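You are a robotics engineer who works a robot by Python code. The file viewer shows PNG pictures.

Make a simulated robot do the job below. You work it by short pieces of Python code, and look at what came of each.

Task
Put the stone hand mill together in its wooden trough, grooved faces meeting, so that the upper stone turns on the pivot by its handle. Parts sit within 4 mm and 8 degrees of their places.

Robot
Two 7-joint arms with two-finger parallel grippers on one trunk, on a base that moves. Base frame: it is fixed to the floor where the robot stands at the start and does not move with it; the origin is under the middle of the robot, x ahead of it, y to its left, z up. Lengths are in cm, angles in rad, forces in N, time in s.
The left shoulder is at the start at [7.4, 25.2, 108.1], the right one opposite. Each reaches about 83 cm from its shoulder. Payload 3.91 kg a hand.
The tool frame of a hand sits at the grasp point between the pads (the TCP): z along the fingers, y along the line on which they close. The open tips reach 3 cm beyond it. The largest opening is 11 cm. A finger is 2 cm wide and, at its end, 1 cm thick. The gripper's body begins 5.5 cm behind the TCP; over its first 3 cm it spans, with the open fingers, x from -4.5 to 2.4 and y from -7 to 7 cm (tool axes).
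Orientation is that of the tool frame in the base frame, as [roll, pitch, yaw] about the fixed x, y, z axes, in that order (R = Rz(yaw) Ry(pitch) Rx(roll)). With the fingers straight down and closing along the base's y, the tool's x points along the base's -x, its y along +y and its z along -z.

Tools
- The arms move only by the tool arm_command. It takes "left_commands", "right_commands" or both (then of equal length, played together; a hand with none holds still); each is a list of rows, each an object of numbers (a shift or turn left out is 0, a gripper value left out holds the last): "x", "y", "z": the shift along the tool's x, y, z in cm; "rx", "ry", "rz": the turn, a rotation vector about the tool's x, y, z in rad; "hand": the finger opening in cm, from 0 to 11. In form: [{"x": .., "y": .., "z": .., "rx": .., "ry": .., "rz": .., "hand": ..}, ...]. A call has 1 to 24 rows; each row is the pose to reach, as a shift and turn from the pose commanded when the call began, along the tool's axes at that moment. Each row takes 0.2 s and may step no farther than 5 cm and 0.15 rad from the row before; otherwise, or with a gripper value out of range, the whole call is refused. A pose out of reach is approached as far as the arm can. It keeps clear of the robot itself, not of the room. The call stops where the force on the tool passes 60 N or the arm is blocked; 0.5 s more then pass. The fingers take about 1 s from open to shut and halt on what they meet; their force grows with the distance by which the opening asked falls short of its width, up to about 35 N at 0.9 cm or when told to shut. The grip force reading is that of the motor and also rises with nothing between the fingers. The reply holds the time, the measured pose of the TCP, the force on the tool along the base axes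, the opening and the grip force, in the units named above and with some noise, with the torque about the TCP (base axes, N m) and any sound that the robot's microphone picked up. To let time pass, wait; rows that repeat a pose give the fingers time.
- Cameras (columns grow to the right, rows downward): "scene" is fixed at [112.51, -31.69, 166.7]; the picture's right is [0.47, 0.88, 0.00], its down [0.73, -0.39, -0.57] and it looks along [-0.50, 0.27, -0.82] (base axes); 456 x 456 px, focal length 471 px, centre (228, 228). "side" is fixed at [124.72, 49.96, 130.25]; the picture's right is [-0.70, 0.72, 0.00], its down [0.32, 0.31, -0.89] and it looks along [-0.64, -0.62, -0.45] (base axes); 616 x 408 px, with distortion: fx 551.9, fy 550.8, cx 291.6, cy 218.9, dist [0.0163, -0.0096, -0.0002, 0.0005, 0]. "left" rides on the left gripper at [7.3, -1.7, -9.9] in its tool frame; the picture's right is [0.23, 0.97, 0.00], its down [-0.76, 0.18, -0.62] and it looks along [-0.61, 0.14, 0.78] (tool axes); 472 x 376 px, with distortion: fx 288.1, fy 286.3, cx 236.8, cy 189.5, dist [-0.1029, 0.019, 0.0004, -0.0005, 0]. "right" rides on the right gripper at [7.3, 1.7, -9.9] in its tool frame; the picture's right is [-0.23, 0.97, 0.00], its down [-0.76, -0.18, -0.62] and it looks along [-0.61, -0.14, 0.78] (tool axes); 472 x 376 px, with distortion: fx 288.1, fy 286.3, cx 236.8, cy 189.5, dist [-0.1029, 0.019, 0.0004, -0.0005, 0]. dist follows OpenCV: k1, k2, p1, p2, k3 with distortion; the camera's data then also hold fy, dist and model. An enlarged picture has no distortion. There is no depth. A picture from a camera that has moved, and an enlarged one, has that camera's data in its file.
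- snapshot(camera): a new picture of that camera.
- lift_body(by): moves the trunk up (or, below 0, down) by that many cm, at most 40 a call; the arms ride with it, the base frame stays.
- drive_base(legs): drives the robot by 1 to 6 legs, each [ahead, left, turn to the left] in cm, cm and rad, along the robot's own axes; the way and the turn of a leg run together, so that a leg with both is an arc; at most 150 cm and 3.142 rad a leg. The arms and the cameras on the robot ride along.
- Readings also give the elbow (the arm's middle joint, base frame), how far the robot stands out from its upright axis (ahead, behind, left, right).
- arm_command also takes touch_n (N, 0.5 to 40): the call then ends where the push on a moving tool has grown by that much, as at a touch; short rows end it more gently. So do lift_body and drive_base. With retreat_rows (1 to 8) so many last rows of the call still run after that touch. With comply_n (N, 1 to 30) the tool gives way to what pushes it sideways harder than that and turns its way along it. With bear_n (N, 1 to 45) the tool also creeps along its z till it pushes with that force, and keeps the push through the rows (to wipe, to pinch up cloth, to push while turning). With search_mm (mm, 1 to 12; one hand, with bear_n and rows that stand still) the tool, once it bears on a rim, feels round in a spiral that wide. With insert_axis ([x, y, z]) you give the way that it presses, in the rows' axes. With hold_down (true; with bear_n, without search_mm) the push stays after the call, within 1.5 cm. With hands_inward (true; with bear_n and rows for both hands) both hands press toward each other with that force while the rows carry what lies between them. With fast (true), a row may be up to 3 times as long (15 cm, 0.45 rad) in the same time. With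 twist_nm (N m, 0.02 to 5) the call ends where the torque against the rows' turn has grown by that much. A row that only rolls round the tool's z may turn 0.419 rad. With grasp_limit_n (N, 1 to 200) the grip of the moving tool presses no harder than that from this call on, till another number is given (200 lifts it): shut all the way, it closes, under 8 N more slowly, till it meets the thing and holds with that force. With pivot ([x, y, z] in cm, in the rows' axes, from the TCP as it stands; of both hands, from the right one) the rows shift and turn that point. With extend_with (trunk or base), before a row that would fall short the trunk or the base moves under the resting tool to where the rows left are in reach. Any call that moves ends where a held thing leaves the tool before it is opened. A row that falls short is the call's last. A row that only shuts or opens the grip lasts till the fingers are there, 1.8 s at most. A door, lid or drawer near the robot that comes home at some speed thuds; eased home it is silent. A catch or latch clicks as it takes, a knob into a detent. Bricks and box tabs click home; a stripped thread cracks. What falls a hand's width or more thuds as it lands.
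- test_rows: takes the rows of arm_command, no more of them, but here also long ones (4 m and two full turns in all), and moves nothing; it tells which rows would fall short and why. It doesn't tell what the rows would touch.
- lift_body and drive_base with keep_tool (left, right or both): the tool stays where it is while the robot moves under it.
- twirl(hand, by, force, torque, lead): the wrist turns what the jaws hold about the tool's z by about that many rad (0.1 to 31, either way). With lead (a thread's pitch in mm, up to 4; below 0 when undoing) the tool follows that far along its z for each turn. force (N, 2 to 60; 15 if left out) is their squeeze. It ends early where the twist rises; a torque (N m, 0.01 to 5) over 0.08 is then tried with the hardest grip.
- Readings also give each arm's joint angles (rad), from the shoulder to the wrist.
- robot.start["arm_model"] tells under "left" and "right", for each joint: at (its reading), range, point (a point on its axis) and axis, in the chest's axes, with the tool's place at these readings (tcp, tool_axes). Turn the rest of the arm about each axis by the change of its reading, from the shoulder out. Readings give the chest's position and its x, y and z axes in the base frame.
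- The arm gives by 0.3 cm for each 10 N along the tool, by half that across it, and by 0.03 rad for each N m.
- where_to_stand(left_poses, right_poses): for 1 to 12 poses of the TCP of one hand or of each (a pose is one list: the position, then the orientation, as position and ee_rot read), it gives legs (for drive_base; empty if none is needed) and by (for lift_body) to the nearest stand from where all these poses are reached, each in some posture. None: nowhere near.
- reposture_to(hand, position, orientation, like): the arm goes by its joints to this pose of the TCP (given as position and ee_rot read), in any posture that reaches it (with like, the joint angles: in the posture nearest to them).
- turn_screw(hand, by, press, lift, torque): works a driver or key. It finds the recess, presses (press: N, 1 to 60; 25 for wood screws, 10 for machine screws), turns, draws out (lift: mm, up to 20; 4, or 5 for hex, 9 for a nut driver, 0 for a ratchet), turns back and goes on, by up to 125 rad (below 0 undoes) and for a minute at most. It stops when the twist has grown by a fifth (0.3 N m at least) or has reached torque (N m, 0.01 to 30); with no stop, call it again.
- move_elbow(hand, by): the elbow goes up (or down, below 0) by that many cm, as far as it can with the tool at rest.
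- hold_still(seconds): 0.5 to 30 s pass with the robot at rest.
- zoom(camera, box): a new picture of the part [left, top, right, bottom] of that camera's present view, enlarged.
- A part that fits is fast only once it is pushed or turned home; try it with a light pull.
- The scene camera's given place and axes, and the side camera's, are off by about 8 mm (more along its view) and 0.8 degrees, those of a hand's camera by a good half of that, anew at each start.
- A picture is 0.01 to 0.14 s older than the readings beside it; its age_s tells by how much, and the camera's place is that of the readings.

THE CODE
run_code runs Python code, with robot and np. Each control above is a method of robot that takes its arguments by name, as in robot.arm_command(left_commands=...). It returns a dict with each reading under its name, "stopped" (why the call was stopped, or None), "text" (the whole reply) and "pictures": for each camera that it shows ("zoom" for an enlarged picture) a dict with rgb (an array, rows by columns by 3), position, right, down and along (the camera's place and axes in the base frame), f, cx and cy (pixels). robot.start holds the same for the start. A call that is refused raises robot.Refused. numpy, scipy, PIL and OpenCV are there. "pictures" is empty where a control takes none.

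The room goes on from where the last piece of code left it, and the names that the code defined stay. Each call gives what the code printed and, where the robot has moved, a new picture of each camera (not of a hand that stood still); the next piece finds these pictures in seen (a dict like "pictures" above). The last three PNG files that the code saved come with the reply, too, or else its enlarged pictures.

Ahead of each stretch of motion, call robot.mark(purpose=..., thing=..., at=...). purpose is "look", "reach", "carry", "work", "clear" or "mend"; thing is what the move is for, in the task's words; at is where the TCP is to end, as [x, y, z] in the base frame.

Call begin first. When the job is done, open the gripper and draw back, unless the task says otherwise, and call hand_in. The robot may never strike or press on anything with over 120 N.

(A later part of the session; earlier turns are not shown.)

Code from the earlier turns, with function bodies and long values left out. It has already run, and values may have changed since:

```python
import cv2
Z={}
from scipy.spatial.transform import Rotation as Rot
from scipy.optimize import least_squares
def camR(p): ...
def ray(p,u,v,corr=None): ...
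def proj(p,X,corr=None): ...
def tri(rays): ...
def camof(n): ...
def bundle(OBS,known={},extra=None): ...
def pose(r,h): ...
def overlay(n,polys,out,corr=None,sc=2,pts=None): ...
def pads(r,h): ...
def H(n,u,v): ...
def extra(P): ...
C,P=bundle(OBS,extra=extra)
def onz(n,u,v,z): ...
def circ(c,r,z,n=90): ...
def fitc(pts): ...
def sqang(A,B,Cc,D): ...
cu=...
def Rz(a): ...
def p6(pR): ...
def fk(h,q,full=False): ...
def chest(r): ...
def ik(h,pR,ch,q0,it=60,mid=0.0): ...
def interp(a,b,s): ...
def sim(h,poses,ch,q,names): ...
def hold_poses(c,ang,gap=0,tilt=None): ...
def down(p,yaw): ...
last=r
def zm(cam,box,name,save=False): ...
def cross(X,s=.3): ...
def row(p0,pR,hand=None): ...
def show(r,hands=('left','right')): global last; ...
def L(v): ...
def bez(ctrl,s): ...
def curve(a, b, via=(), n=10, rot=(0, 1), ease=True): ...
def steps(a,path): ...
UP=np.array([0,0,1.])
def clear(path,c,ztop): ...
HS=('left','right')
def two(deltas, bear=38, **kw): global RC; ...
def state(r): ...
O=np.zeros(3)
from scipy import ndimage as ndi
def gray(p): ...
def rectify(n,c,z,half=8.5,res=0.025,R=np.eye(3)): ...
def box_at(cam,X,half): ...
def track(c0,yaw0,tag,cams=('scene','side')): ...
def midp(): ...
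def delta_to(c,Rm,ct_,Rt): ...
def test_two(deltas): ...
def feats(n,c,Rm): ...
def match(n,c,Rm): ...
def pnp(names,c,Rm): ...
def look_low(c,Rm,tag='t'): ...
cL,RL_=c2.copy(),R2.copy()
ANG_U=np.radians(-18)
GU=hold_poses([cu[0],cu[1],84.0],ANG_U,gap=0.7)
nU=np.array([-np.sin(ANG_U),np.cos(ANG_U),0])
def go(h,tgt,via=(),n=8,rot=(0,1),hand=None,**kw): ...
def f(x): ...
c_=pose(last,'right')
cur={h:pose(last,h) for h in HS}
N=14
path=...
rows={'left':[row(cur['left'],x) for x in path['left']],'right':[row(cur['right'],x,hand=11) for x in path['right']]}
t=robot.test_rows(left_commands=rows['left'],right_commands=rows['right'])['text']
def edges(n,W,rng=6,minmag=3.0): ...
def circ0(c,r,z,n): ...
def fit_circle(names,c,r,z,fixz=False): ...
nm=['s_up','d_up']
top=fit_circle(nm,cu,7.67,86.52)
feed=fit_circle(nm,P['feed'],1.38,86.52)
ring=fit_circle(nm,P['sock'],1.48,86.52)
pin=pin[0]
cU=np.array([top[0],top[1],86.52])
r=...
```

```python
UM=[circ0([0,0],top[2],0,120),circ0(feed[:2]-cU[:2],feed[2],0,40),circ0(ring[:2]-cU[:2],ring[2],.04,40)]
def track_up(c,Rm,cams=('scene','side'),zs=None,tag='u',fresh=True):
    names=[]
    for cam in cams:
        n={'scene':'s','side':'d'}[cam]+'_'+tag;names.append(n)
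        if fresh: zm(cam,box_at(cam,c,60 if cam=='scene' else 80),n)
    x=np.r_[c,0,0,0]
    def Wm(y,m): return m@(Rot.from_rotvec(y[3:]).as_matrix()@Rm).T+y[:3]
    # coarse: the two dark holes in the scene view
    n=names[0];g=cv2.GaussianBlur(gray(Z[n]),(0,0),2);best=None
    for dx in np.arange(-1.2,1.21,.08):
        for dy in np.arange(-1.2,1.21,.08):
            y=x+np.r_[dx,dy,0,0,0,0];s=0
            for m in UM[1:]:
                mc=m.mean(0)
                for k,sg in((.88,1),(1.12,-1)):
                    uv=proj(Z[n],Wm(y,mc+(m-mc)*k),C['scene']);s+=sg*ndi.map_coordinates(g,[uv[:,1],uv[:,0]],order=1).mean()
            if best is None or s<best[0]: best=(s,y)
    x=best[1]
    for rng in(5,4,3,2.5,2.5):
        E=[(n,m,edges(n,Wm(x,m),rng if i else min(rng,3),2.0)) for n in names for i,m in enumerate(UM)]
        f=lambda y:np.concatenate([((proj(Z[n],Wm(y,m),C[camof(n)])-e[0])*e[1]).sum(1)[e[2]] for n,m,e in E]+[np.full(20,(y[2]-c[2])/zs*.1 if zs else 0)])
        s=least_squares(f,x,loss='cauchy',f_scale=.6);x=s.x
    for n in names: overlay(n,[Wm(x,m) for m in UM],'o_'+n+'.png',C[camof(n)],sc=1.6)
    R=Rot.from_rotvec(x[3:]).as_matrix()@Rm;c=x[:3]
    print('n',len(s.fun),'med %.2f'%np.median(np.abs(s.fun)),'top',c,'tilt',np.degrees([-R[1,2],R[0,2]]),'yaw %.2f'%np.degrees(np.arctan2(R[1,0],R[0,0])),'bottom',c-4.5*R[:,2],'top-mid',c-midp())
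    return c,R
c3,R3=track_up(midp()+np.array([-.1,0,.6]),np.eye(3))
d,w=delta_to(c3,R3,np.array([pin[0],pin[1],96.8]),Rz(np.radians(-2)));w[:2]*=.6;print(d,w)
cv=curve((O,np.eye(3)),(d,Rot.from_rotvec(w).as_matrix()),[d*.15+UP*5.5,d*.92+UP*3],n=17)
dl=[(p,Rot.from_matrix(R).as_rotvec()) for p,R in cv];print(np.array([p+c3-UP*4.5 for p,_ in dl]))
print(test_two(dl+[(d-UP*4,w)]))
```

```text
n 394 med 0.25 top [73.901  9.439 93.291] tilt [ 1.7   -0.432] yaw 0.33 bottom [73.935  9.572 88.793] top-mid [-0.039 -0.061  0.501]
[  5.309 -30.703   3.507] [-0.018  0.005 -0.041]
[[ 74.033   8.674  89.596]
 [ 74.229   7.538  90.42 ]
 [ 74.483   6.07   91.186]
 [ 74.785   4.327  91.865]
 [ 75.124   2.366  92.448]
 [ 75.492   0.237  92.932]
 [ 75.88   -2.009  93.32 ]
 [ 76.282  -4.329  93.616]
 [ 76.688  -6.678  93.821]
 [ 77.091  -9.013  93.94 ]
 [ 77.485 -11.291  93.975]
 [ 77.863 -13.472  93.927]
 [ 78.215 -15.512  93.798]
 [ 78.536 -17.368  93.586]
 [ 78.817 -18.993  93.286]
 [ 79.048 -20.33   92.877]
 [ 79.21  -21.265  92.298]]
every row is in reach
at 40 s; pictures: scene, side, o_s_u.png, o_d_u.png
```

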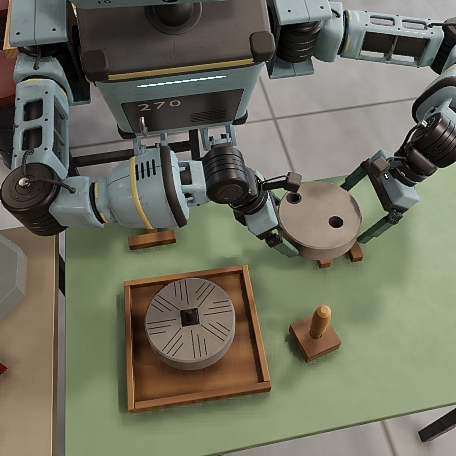

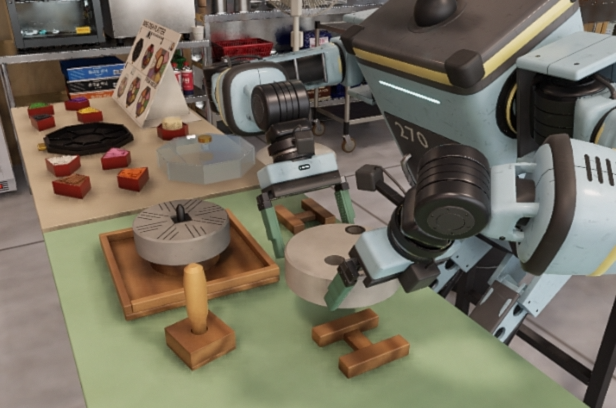

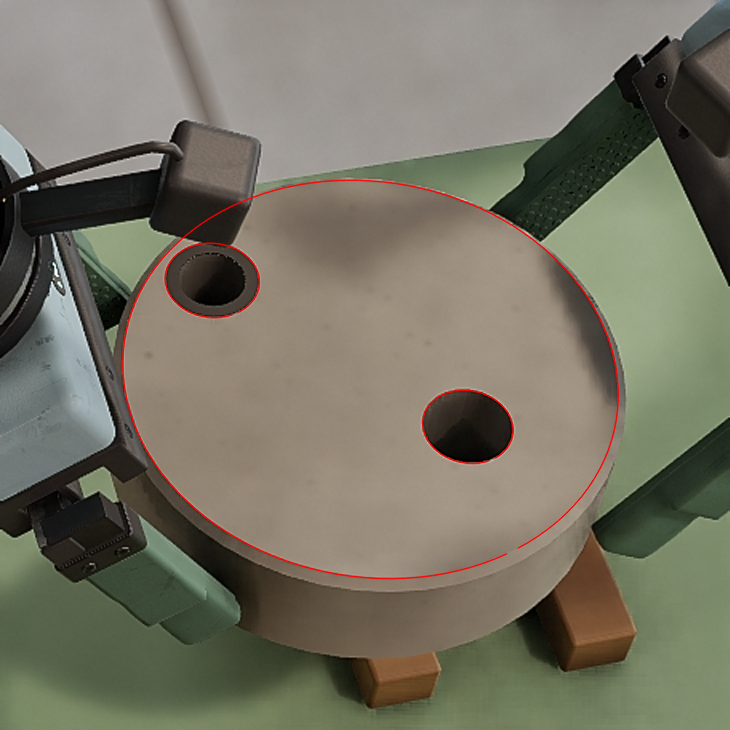

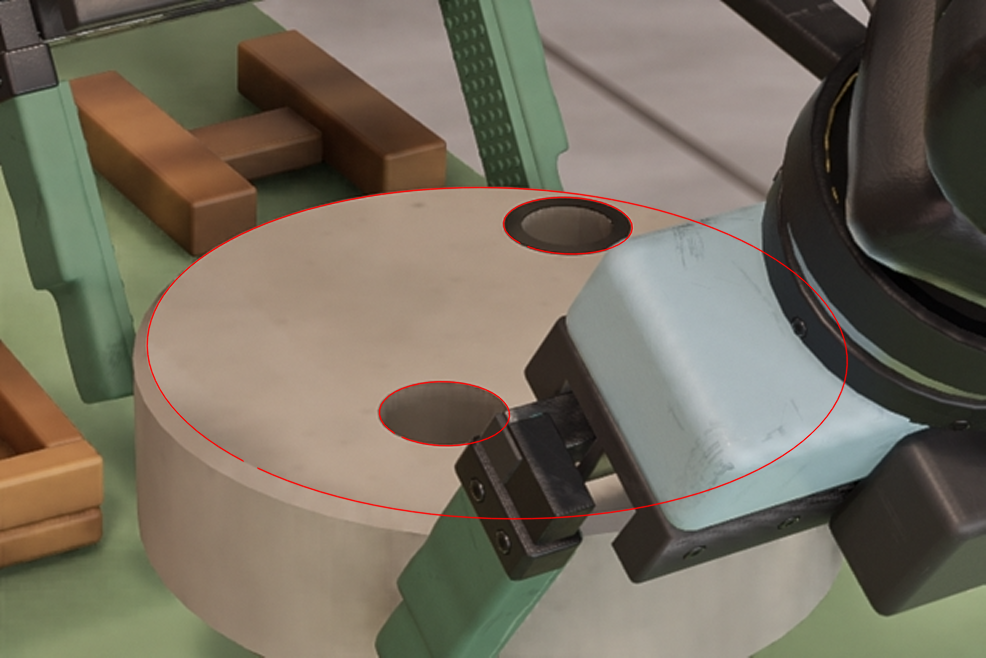

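```python
print('expect',midp()+d)
r=two(dl,bear=40)
c3,R3=track_up(midp()+np.array([-.04,0,.5]),Rz(np.radians(-2)),cams=('scene',),zs=.1)
```

```text
expect [ 79.249 -21.203  96.297]
t 44.1 stopped: None
left [80.27, -17.42, 96.78] [-3.139, -0.627, -1.93] F [-0.3, -0.6, -0.1] T [0.02, -0.02, -0.02] open 10.99 0.0 q [2.016, 0.342, -1.297, 1.361, -1.356, 1.267, -0.623]
right [77.63, -24.88, 96.82] [-3.141, -0.6, 1.216] F [-0.2, 0.7, -0.2] T [0.0, -0.04, -0.02] open 10.98 0.0 q [1.969, 0.574, -1.218, 1.494, -1.349, 1.356, -0.661]
  | left joints allow a turn about the tool's z of: [2.269, -4.363]
  | right joints allow a turn about the tool's z of: [3.665, -2.269]
mid [ 78.95 -21.15  96.8 ] sep 7.91 dz -0.04 ang -19.49 Fsum [-0.5  0.1 -0.3]
n 130 med 0.77 top [ 78.435 -19.924  97.2  ] tilt [ 2.053 -0.144] yaw -2.23 bottom [ 78.447 -19.763  92.703] top-mid [-0.515  1.226  0.4  ]
at 44 s; pictures: scene, right, left, side, o_s_u.png
```

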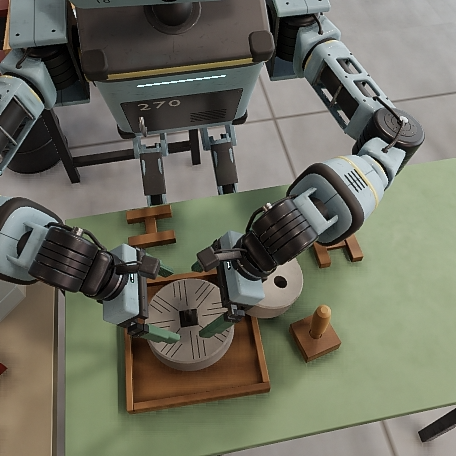

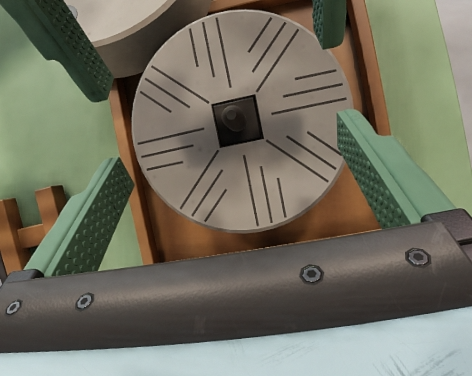

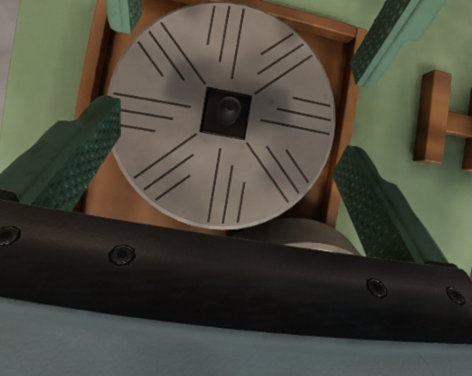

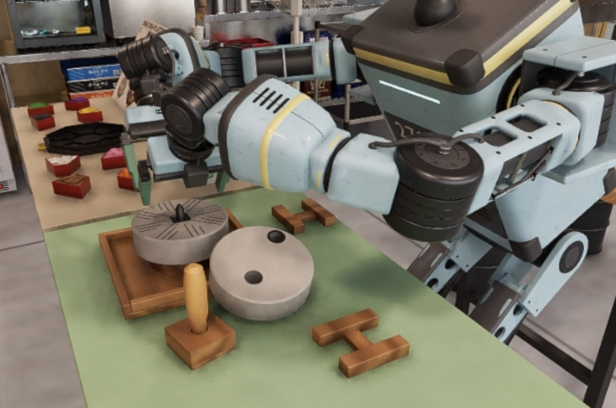

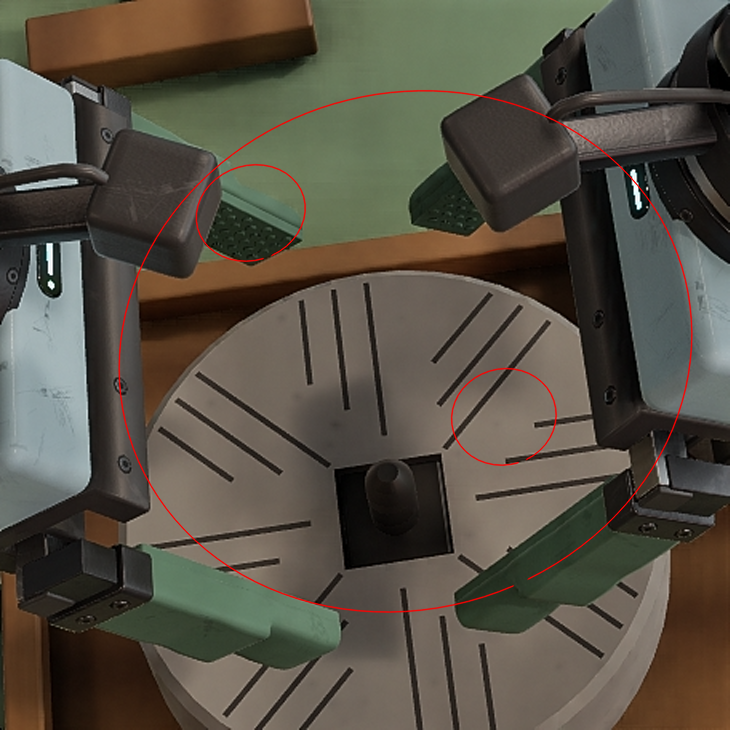

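```python
print(r['text'])
zm('side',[170,205,350,325],'d_f',True);zm('scene',[225,245,325,345],'s_f',True)
c2,R2=look_low(cL,RL_)
zm('scene',[110,250,290,430],'s_tr2')
overlay('s_tr2',[[onz('s_tr',u,v,83.4) for u,v in[(35,81),(346,37),(409,347),(46,406),(35,81)]]],'o3.png',C['scene'])
```

```text
t: 44.1
left_position: [80.27, -17.42, 96.78]
left_ee_rot: [-3.139, -0.627, -1.93]
left_wrist_force: [-0.3, -0.6, -0.1]
left_wrist_torque: [0.02, -0.02, -0.02]
left_opening: 10.99
left_gripper_force: 0.0
left_joint angles: [2.016, 0.342, -1.297, 1.361, -1.356, 1.267, -0.623]
left_elbow: [73.72, 21.64, 105.98]
right_position: [77.63, -24.88, 96.82]
right_ee_rot: [-3.141, -0.6, 1.216]
right_wrist_force: [-0.2, 0.7, -0.2]
right_wrist_torque: [0.0, -0.04, -0.02]
right_opening: 10.98
right_gripper_force: 0.0
right_joint angles: [1.969, 0.574, -1.218, 1.494, -1.349, 1.356, -0.661]
right_elbow: [47.16, -48.33, 105.06]
left joints allow a turn about the tool's z of: [2.269, -4.363]
right joints allow a turn about the tool's z of: [3.665, -2.269]
trunk travel left (down, up): [-34.5, 16.9]
robot x, y, heading: [25.72, 2.32, -0.329]
stands out: [65.4, 30.7, 41.2, 48.7]
chest position: [30.83, 0.68, 109.27]
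chest axes: [[0.8105, -0.2789, -0.5151], [0.3254, 0.9456, -0.0001], [0.4871, -0.1676, 0.8571]]
{'s_t': 26} rms 0.39 top [ 79.246 -21.383  88.934] tilt [-0.127  0.067] yaw -20.22 bottom [ 79.241 -21.393  84.434]
at 44 s; pictures: d_f.png, s_f.png, o3.png
```

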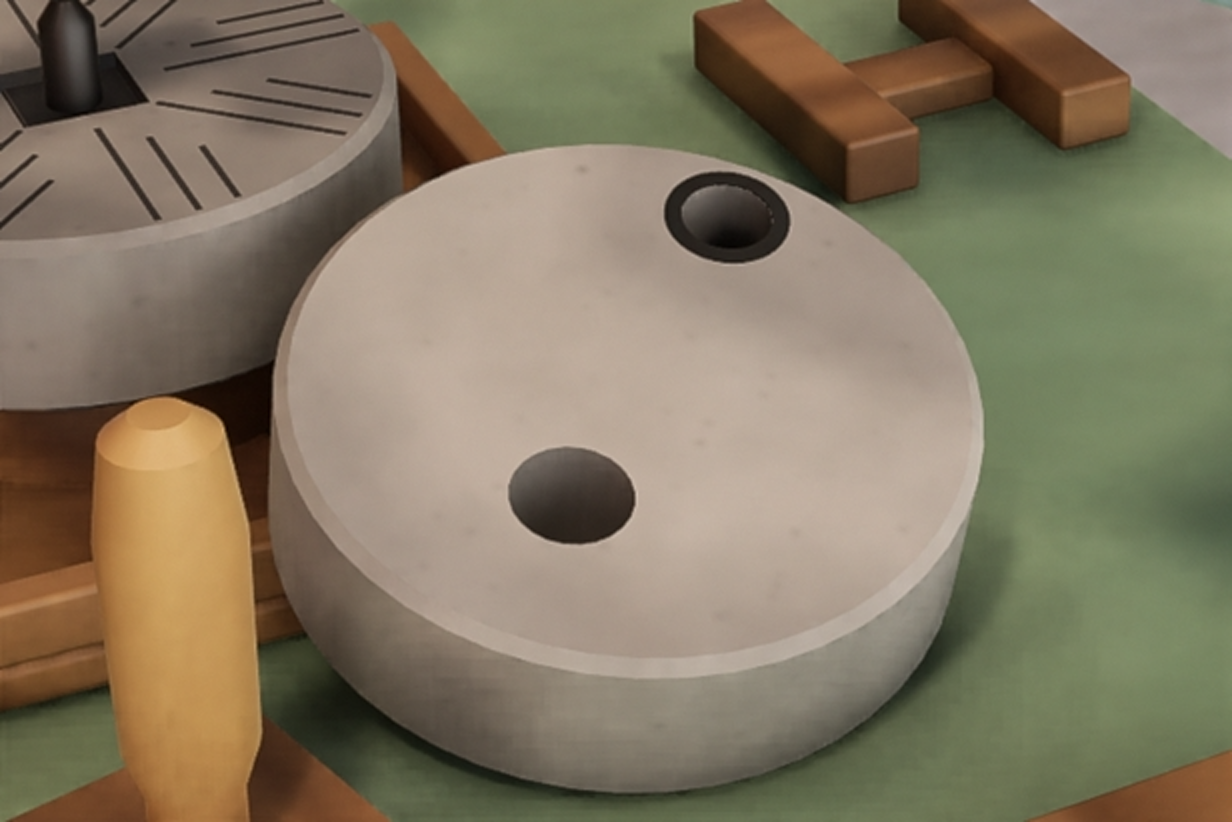

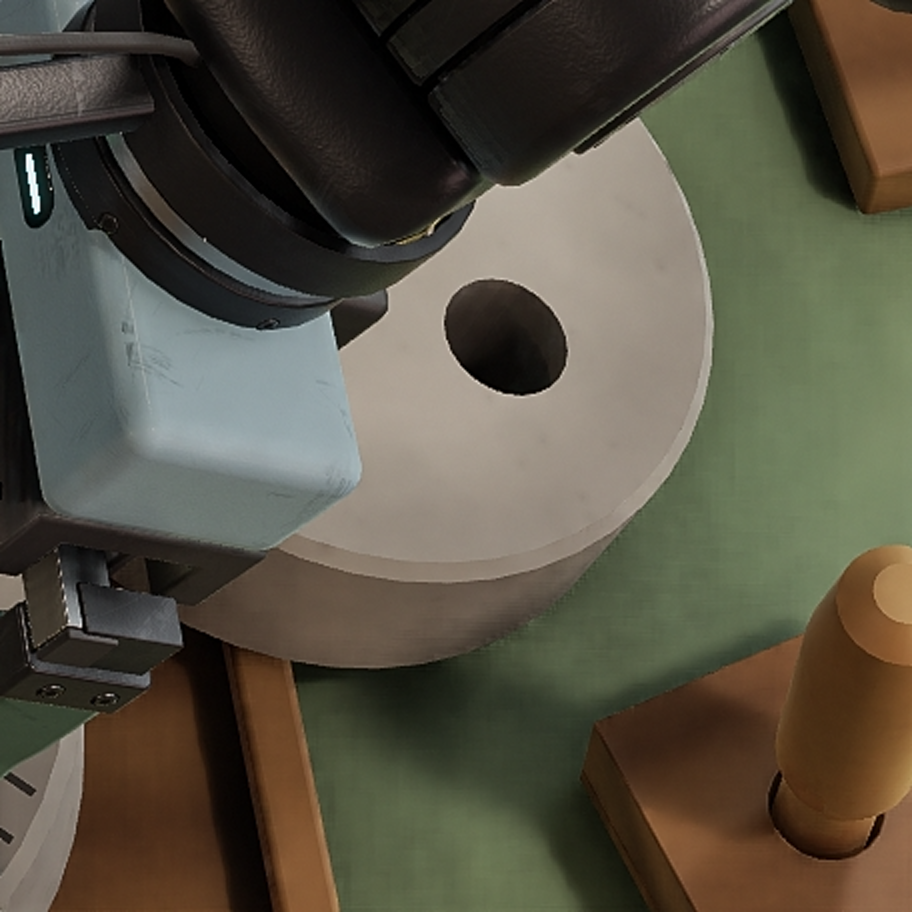

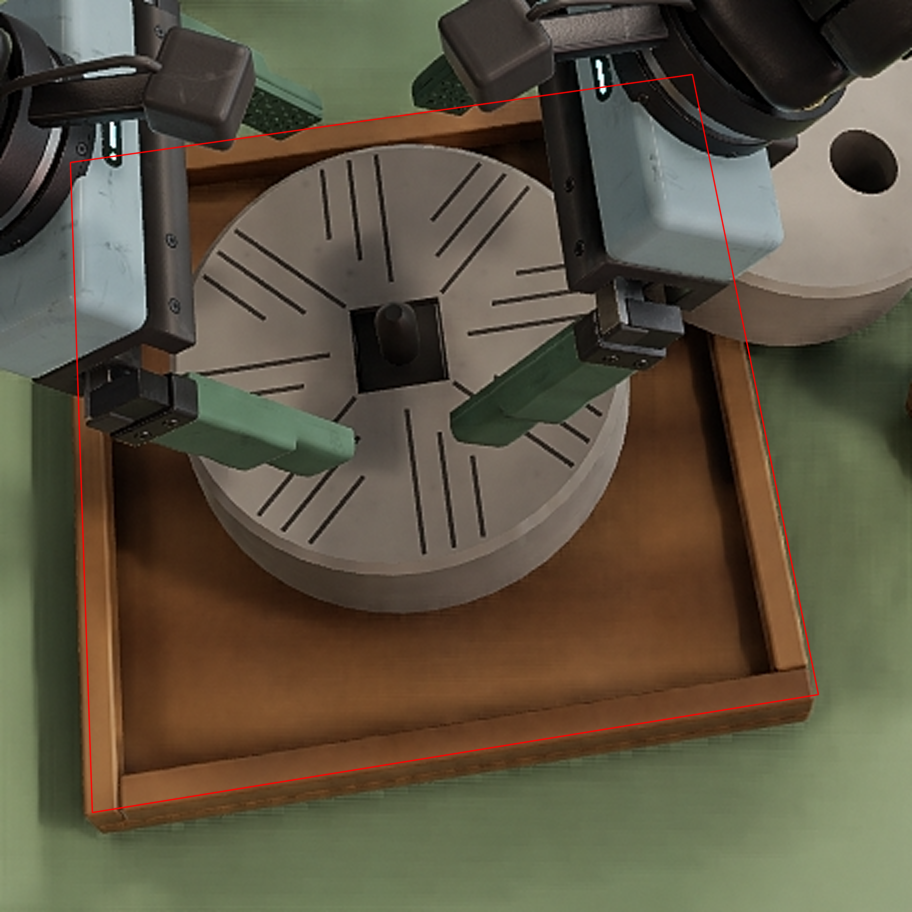

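```python
cL,RL_=c2.copy(),R2.copy()
fm=np.r_[feed[:2]-cU[:2],0];sm=np.r_[ring[:2]-cU[:2],0]
def onplane(n,u,v,c,R):
    o,d=ray(Z[n],u,v,C[camof(n)]);return R.T@(o+d*((c-o)@R[:,2])/(d@R[:,2])-c)
def f(x):
    R=Rot.from_rotvec(x[3:]).as_matrix();c=x[:3];r=[]
    for n,u,v,m in[('d_f',572,495,fm),('s_f',506,337,fm),('d_f',727,217,sm)]: r+=list((onplane(n,u/2,v/2,c,R)-m)[:2])
    for n,u,v in[('d_f',288,380),('d_f',660,658),('d_f',590,144),('d_f',975,420),('d_f',400,570),('s_f',450,563),('s_f',705,320),('s_f',620,500)]: r.append(np.linalg.norm(onplane(n,u/2,v/2,c,R))-7.69)
    return r
s=least_squares(f,[76,-2,86,-.25,.1,0]);print(s.x,np.abs(s.fun).max())
cF,RF=track_up(s.x[:3],Rot.from_rotvec(s.x[3:]).as_matrix(),tag='f',fresh=False)
print(RF,'feed',cF+RF@fm,'sock',cF+RF@sm)
```

```text
[76.621 -3.913 86.766 -0.298  0.113  0.064] 0.08775711159191513
n 356 med 0.26 top [76.66  -3.907 86.783] tilt [-16.765   6.121] yaw 2.51 bottom [76.179 -5.224 82.507] top-mid [ -2.29   17.243 -10.017]
[[ 0.991 -0.078  0.107]
 [ 0.043  0.955  0.293]
 [-0.125 -0.285  0.95 ]] feed [79.852 -2.457 85.977] sock [71.432 -6.283 88.102]
at 44 s; pictures: o_s_f.png, o_d_f.png
```

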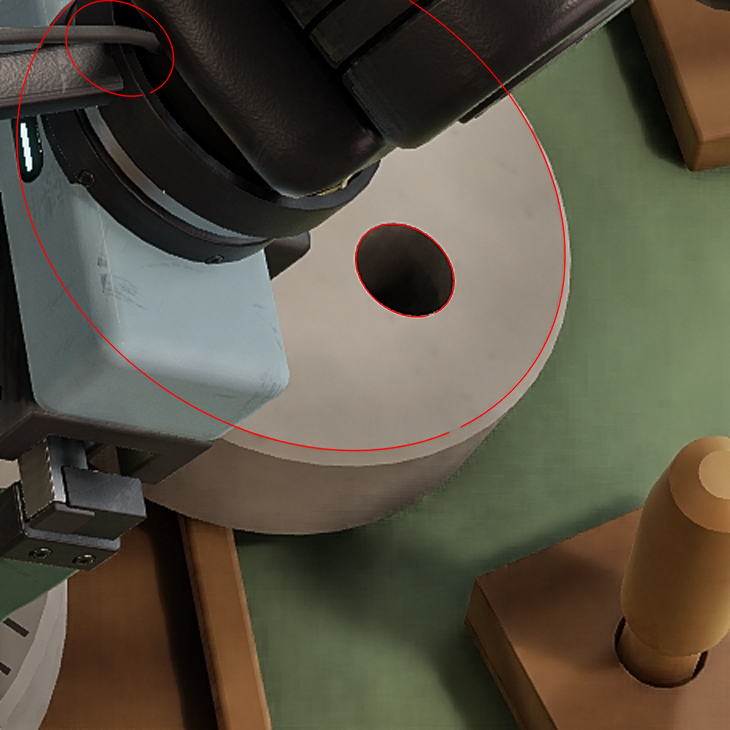

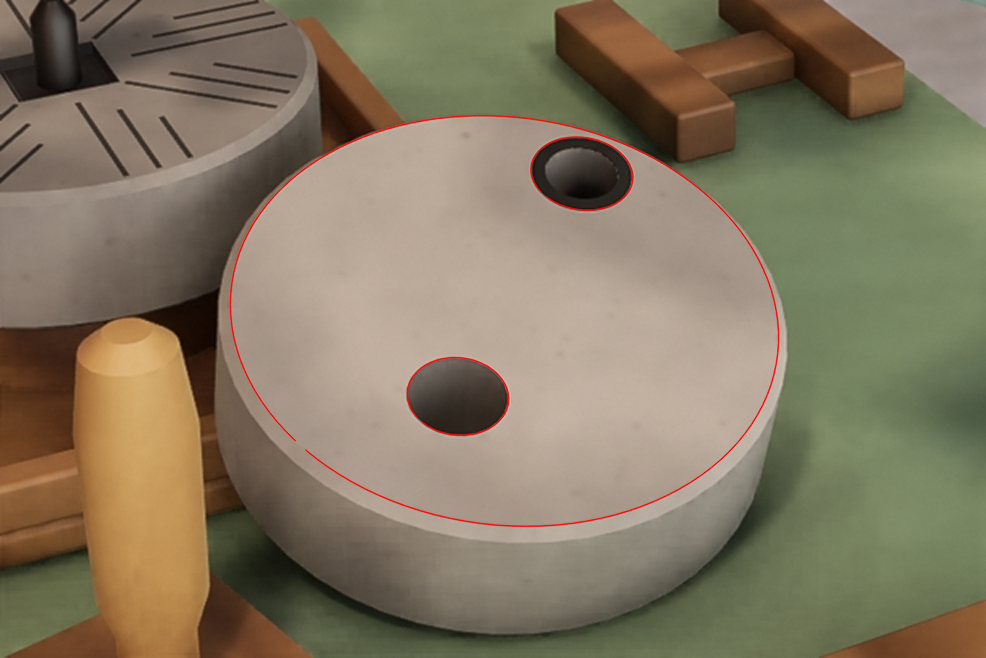

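```python
def hold_tilted(c,R,az,gap,tilt,depth=2.4,toe=.015,lift=0):
    n=np.array([np.cos(az),np.sin(az),0]);n[2]=-(n@R[:,2])/R[2,2];nl=R.T@n;ang=np.arctan2(nl[1],nl[0])-np.pi/2
    hp=hold_poses([0,0,-depth+lift],ang,gap,np.radians(tilt));out={}
    for h,s in(('left',-1),('right',1)):
        p,Rh=hp[h];k=p+Rh@np.array([.95,0,2.9]);T=Rz(s*toe);out[h]=(c+R@(k+T@(p-k)),R@T@Rh)
    return out
def boxpts(x,y,z,st=.5):
    g=[np.linspace(a,b,max(2,int(abs(b-a)/st)+1)) for a,b in(x,y,z)];return np.array(np.meshgrid(*g)).reshape(3,-1).T
HPTS=np.vstack([boxpts((-1,1),(s*5.55,s*6.55),(0.3,3)) for s in(-1,1)]+[boxpts((-1.05,1.05),(s*5.55,s*7.1),(-5.5,.4)) for s in(-1,1)]+[boxpts((-2.4,2.4),(-7,7),(-11,-5.5),1),boxpts((-4.5,-2.4),(-1.7,1.7),(-10,-5.5),1),boxpts((-4,4),(-4,4),(-22,-11),2)])
def sd_cyl(Pt,c,R,r,z0,z1):
    q=(Pt-c)@R;d=np.c_[np.hypot(q[:,0],q[:,1])-r,np.abs(q[:,2]-(z0+z1)/2)-(z1-z0)/2];return (np.linalg.norm(np.maximum(d,0),axis=1)+np.minimum(d.max(1),0)).min()
def sd_box(Pt,c,R,hs):
    d=np.abs((Pt-c)@R)-hs;return (np.linalg.norm(np.maximum(d,0),axis=1)+np.minimum(d.max(1),0)).min()
I3=np.eye(3)
def clr(path):
    Pt=np.vstack([p+HPTS@R.T for p,R in path])
    return {k:round(float(v),2) for k,v in dict(upper=sd_cyl(Pt,cF,RF,8,-4.5,0),lower=sd_cyl(Pt,cL,I3,8,-4.5,0),pin=sd_cyl(Pt,cL,I3,.7,0,2.6),table=Pt[:,2].min()-80,
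      trough=sd_box(Pt,np.array([cL[0],cL[1],81.6]),Rz(np.radians(-20.2)),np.array([12.4,12.4,1.65])),handle=sd_cyl(Pt,np.array([90.8,-1.5,80]),I3,1.6,0,13.3),batten=sd_cyl(Pt,np.array([75.2,14.2,80]),I3,7.3,0,2)).items()}
AZ=np.arctan2(*(cF-2.25*RF[:,2]-cL)[[1,0]]);print(np.degrees(AZ))
for az in(AZ,AZ-.12):
    GF=hold_tilted(cF,RF,az,.7,29)
    for h in HS: print(h,GF[h][0],clr([GF[h]]))
GF=hold_tilted(cF,RF,AZ-.06,.7,29)
cur={h:pose(last,h) for h in HS};N=13;nF=np.array([np.cos(AZ),np.sin(AZ),0])
path={'left':curve(cur['left'],GF['left'],[np.array([77,-4,98.]),GF['left'][0]+RF[:,2]*12+nF*2,GF['left'][0]+RF[:,2]*6+nF*1],n=N,rot=(0,.7)),
      'right':curve(cur['right'],GF['right'],[GF['right'][0]+UP*10-nF*1,GF['right'][0]+UP*6+nF*1.0],n=N,rot=(0,.7))}
rows={h:[row(cur[h],x) for x in path[h]] for h in HS}
for h in HS:
    ps=[cur[h]]+path[h];print(steps(cur[h],path[h]),clr([interp(a,b,s) for a,b in zip(ps,ps[1:]) for s in(.33,.66,1)]))
print(robot.test_rows(left_commands=rows['left'],right_commands=rows['right'])['text'])
```

```text
99.54265656837612
left [75.273  4.24  84.089] {'upper': 0.38, 'lower': 15.64, 'pin': 23.8, 'table': 0.35, 'trough': 6.57, 'handle': 8.07, 'batten': 2.52}
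right [ 78.043 -12.236  88.851] {'upper': 0.38, 'lower': 1.76, 'pin': 3.36, 'table': 4.74, 'trough': 1.49, 'handle': 8.41, 'batten': 18.29}
left [76.271  4.304 83.957] {'upper': 0.38, 'lower': 15.14, 'pin': 23.3, 'table': 0.45, 'trough': 7.05, 'handle': 7.09, 'batten': 2.34}
right [ 77.045 -12.308  88.985] {'upper': 0.38, 'lower': 0.74, 'pin': 3.32, 'table': 5.08, 'trough': 1.83, 'handle': 9.67, 'batten': 18.74}
(np.float64(3.18), 0.052) {'upper': 0.38, 'lower': 4.87, 'pin': 5.68, 'table': 0.39, 'trough': 6.81, 'handle': 4.81, 'batten': 2.42}
(np.float64(1.81), 0.067) {'upper': 0.38, 'lower': 1.21, 'pin': 3.36, 'table': 4.92, 'trough': 1.67, 'handle': 9.03, 'batten': 18.55}
every row is in reach
at 44 s; pictures: scene, side
```

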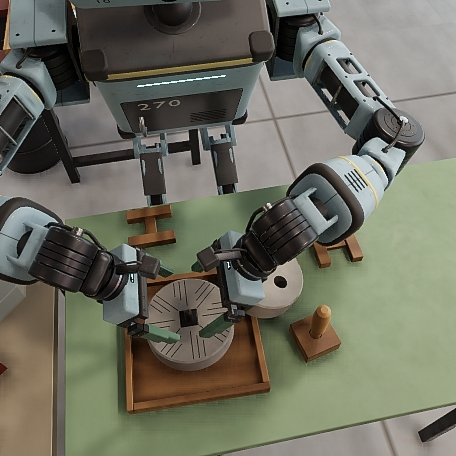

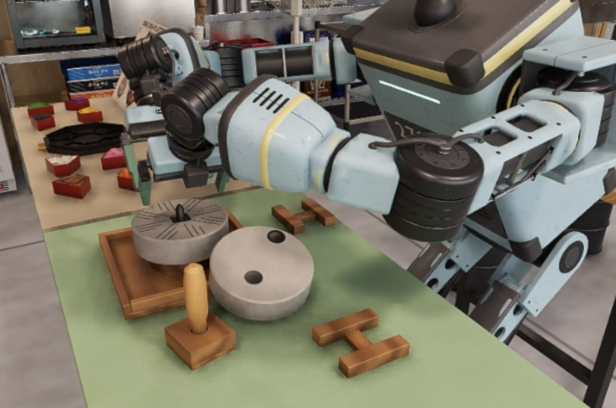

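```python
GF=hold_tilted(cF,RF,AZ-.03,.7,32,depth=2.25)
path={'left':curve(cur['left'],GF['left'],[np.array([77,-4,98.]),GF['left'][0]+RF[:,2]*12+nF*2,GF['left'][0]+RF[:,2]*6+nF*1],n=14,rot=(0,.7)),
      'right':curve(cur['right'],GF['right'],[GF['right'][0]+UP*10-nF*1,GF['right'][0]+UP*6+nF*1.0],n=14,rot=(0,.7))}
rows={h:[row(cur[h],x) for x in path[h]] for h in HS}
ok=True
for h in HS:
    ps=[cur[h]]+path[h];cc=clr([interp(a,b,s) for a,b in zip(ps,ps[1:]) for s in(.33,.66,1)]);print(cc);ok&=min(cc.values())>.3
t=robot.test_rows(left_commands=rows['left'],right_commands=rows['right'])['text'];print(t)
if ok and t.startswith('every'):
    robot.mark(purpose='mend',thing='upper stone',at=L(GF['right'][0]))
    show(robot.arm_command(left_commands=rows['left'],right_commands=rows['right']));state(last)
    for h in HS: print(GF[h][0],p6(GF[h])[3:],clr([pose(last,h)]))
```

```text
{'upper': 0.37, 'lower': 4.87, 'pin': 5.69, 'table': 0.45, 'trough': 6.73, 'handle': 4.9, 'batten': 2.1}
{'upper': 0.37, 'lower': 1.36, 'pin': 3.0, 'table': 4.88, 'trough': 1.63, 'handle': 9.03, 'batten': 18.41}
every row is in reach
t 47.3 stopped: None
left [75.38, 4.41, 83.87] [2.939, -0.836, -1.336] F [-0.5, 0.4, -0.2] T [-0.01, 0.0, 0.0] open 10.99 0.0 q [1.531, 1.138, -1.267, 2.086, -1.484, 0.707, -0.37]
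right [77.79, -12.59, 88.82] [-2.993, -0.267, 1.636] F [0.3, -0.4, 0.4] T [0.0, -0.01, 0.01] open 10.98 0.1 q [2.004, 0.101, -1.426, 1.148, -1.419, 1.609, -0.937]
  | left joints allow a turn about the tool's z of: [2.618, -3.316]
  | right joints allow a turn about the tool's z of: [4.014, -1.92]
mid [76.585 -4.09  86.345] sep 17.87 dz -4.95 ang 8.07 Fsum [-0.2  0.   0.2]
[75.513  4.376 84.052] [2.937973457310071, -0.8350452135995015, -1.3378371945230965] {'upper': 0.39, 'lower': 15.61, 'pin': 23.77, 'table': 0.27, 'trough': 6.78, 'handle': 7.96, 'batten': 1.91}
[ 77.812 -12.356  88.946] [-2.9914363747049704, -0.2727091944194533, 1.6402139063148542] {'upper': 0.53, 'lower': 1.12, 'pin': 2.76, 'table': 4.76, 'trough': 1.51, 'handle': 9.26, 'batten': 18.64}
at 47 s; pictures: scene, right, left, side
```

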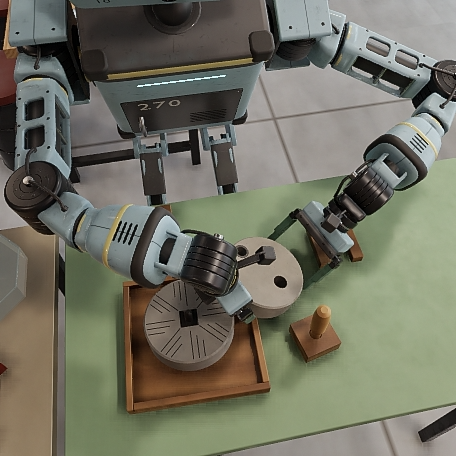

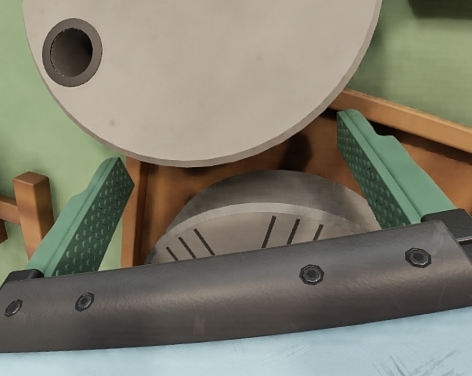

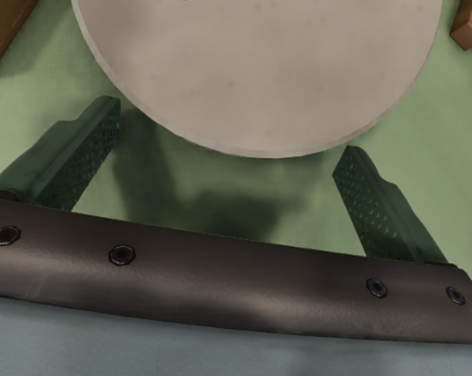

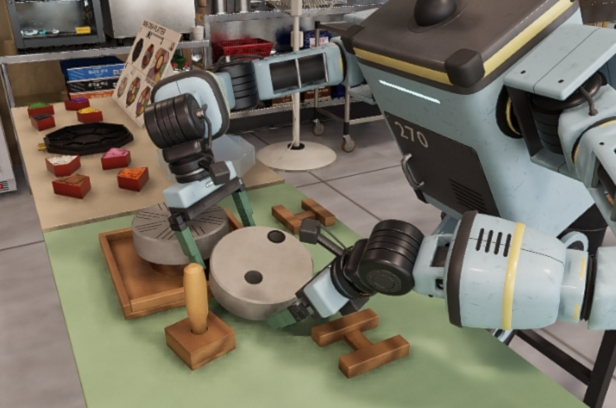

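```python
RC={h:GF[h][1] for h in HS}
r=two([(np.array([.05,.08,.1]),O)]*6,bear=44)
Z['r_g0']=r['pictures']['right'];Z['l_g0']=r['pictures']['left']
c3,R3=track_up(cF,RF)
```

```text
t 48.7 stopped: None
left [75.76, 3.79, 84.37] [2.949, -0.791, -1.346] F [-8.5, 48.3, -5.0] T [0.82, -0.18, -0.3] open 11.0 0.1 q [1.567, 1.105, -1.267, 2.075, -1.515, 0.775, -0.311]
right [77.76, -11.53, 88.81] [-2.995, -0.228, 1.642] F [3.2, -38.0, 10.0] T [-0.79, -0.01, 0.67] open 10.99 0.3 q [2.012, 0.068, -1.44, 1.133, -1.44, 1.62, -0.922]
  | left_mean force: [-4.79, 29.79, -2.85]
  | right_mean force: [1.18, -22.81, 7.16]
  | left joints allow a turn about the tool's z of: [2.618, -3.316]
  | right joints allow a turn about the tool's z of: [4.014, -2.094]
mid [76.76 -3.87 86.59] sep 16.08 dz -4.44 ang 7.44 Fsum [-5.3 10.3  5. ]
Traceback (most recent call last):
  File "code43", line 4, in <module>
    Z['r_g0']=r['pictures']['right'];Z['l_g0']=r['pictures']['left']
              ~~~~~~~~~~~~~^^^^^^^^^
KeyError: 'right'
at 49 s; pictures: scene, right, left, side
```

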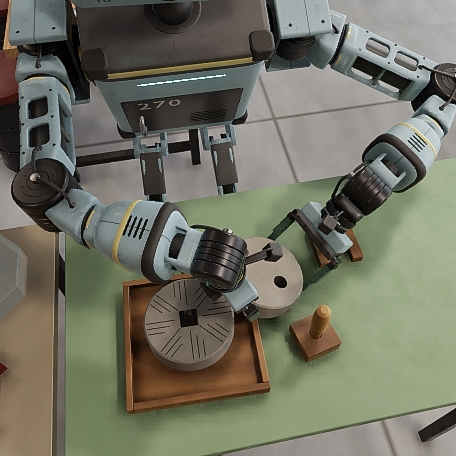

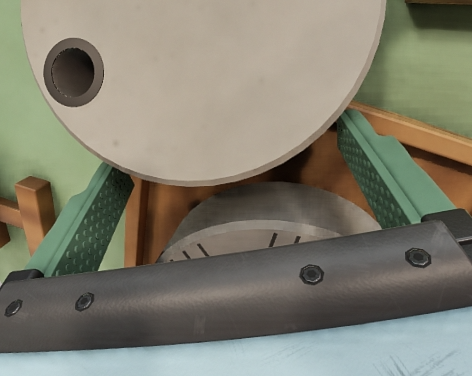

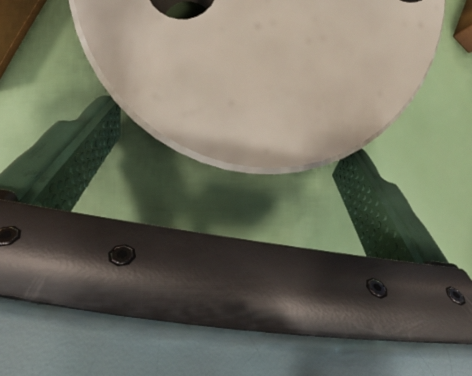

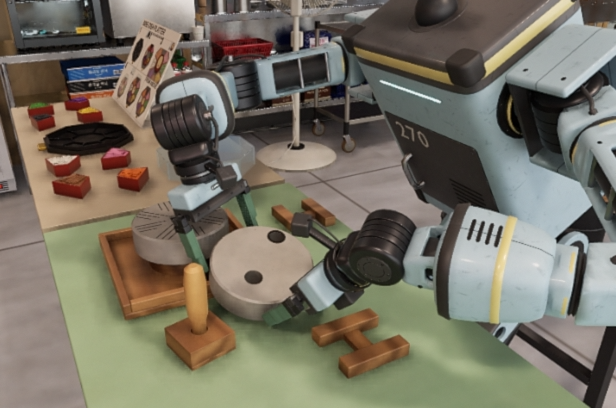

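```python
Z['r_g0']=seen['right'];Z['l_g0']=seen['left']
c3,R3=track_up(cF,RF)
ax=np.cross(R3[:,2],UP);w=ax/np.linalg.norm(ax)*np.arcsin(np.linalg.norm(ax));print(w)
zs=[.2,.5,.9,1.4,1.9,2.4,2.9,3.4,3.9,4.4,4.9,5.3,5.6]
dl=[(UP*z+nF*min(z,1)*.3,w*.95*np.clip((z-.5)/5.1,0,1)) for z in zs]
t=test_two(dl);print(t)
if t.startswith('every'):
    r=two(dl,bear=44)
    c3,R3=track_up(midp()+np.array([0,0,.2]),Rot.from_rotvec(w).as_matrix()@R3)
```

```text
n 393 med 0.26 top [76.666 -3.909 86.787] tilt [-16.695   6.179] yaw 2.48 bottom [76.181 -5.22  82.51 ] top-mid [-0.094 -0.039  0.197]
[ 0.296 -0.11   0.   ]
every row is in reach
t 51.7 stopped: None
left [75.93, 3.88, 90.9] [3.125, -0.512, -1.459] F [-4.3, 43.6, -11.5] T [1.22, 0.07, -0.35] open 11.0 0.8 q [1.829, 1.012, -1.257, 2.14, -1.628, 1.197, -0.037]
right [77.67, -12.06, 91.19] [-3.122, -0.474, 1.684] F [3.9, -45.5, -9.9] T [-1.23, -0.05, 0.52] open 10.99 0.4 q [1.95, 0.209, -1.311, 1.288, -1.389, 1.485, -0.965]
  | left joints allow a turn about the tool's z of: [2.967, -2.967]
  | right joints allow a turn about the tool's z of: [4.014, -1.92]
mid [76.8   -4.09  91.045] sep 16.04 dz -0.29 ang 6.23 Fsum [ -0.4  -1.9 -21.4]
n 384 med 0.25 top [76.788 -4.141 91.168] tilt [-1.451  0.885] yaw 3.30 bottom [76.718 -4.255 86.67 ] top-mid [-0.012 -0.051  0.123]
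at 52 s; pictures: scene, right, left, side, o_s_u.png, o_d_u.png
```

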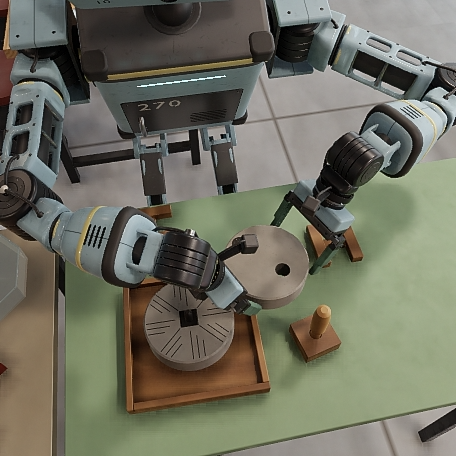

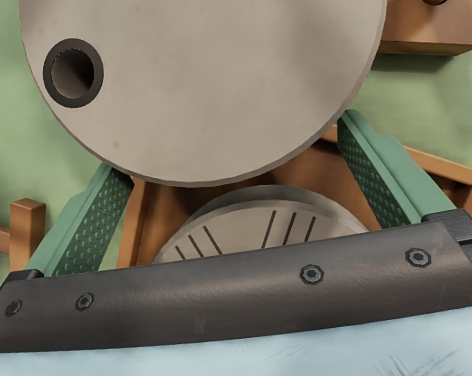

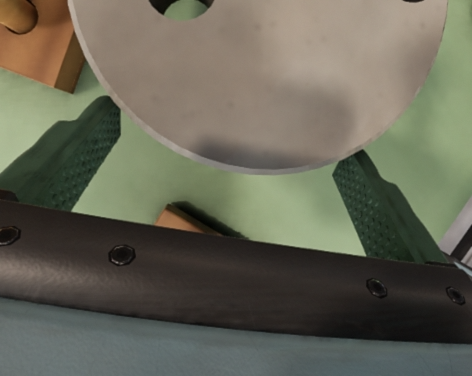

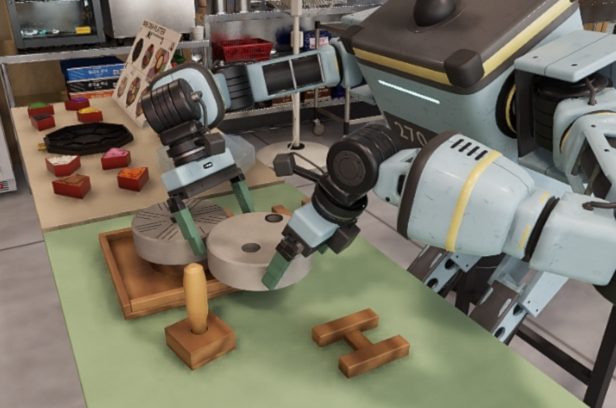

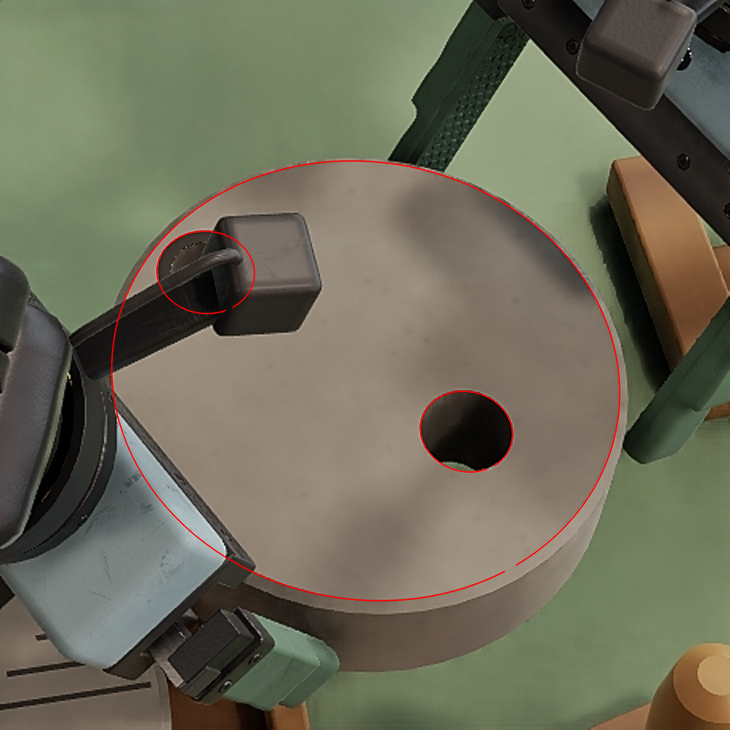

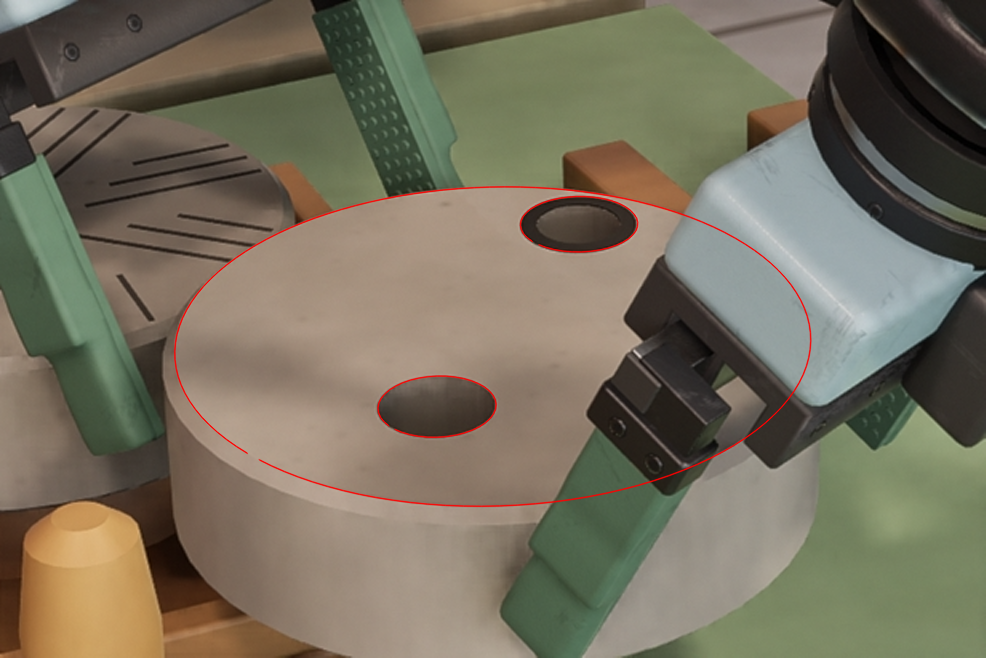

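```python
zm('scene',box_at('scene',[cL[0],cL[1],90],28),'s_pin');zm('side',box_at('side',[cL[0],cL[1],90],42),'d_pin')
pg=pin+np.array([.04,-.22,0]);pf=fit_circle(['s_pin','d_pin'],pg,.3,91.51,True);pin=np.array([pf[0],pf[1],91.51])
overlay('s_pin',[circ(pin,.3,91.51)],'o_pin.png',C['scene'])
dxy=np.r_[pin[:2]-c3[:2],0];e=dxy/np.linalg.norm(dxy)
zs=[.3,.9,1.7,2.5,3.2,3.8,4.3,4.7,5.1,5.4,5.7,5.9,6.1,6.2,6.3,6.35,6.4,6.4]
ss=[0,0,0,.1,.3,.6,1.0,1.4,1.8,2.2,2.6,3.0,3.4,3.8,4.2,4.6,5.0,5.4]
wz=np.array([.012,-.008,-.25])
dl=[(UP*z+e*s,wz*np.clip((i-2)/15,0,1)) for i,(z,s) in enumerate(zip(zs,ss))]
t=test_two(dl+[(dxy+UP*6,wz),(dxy+UP*2,wz)]);print(t)
if t.startswith('every'):
    robot.mark(purpose='carry',thing='upper stone',at=L(hold_poses([pin[0],pin[1],91.3],np.radians(-8))['right'][0]))
    print('expect',midp()+dl[-1][0])
    r=two(dl,bear=44)
    c3,R3=track_up(midp()+np.array([0,0,.12]),Rot.from_rotvec(wz).as_matrix()@R3)
```

```text
[ 79.223 -21.346   0.304  91.534] 0.17539373133029545
every row is in reach
expect [77.557 -9.437 97.445]
t 55.8 stopped: None
left [78.44, -1.26, 97.58] [3.135, -0.501, -1.707] F [8.2, 43.1, -10.2] T [1.22, 0.04, -0.34] open 11.0 0.8 q [1.962, 0.789, -1.192, 1.885, -1.436, 1.386, -0.297]
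right [76.14, -17.24, 97.39] [-3.13, -0.486, 1.446] F [-7.1, -44.0, -10.9] T [-1.23, -0.09, 0.6] open 10.99 0.5 q [2.014, 0.393, -1.241, 1.484, -1.368, 1.484, -0.688]
  | left joints allow a turn about the tool's z of: [2.618, -3.316]
  | right joints allow a turn about the tool's z of: [4.363, -2.269]
mid [77.29  -9.25  97.485] sep 16.15 dz 0.19 ang -8.19 Fsum [  1.1  -0.9 -21.1]
n 332 med 0.25 top [77.185 -9.317 97.588] tilt [0.463 0.513] yaw -10.60 bottom [77.145 -9.28  93.089] top-mid [-0.105 -0.067  0.103]
at 56 s; pictures: scene, right, left, side, o_pin.png, o_s_u.png, o_d_u.png
```

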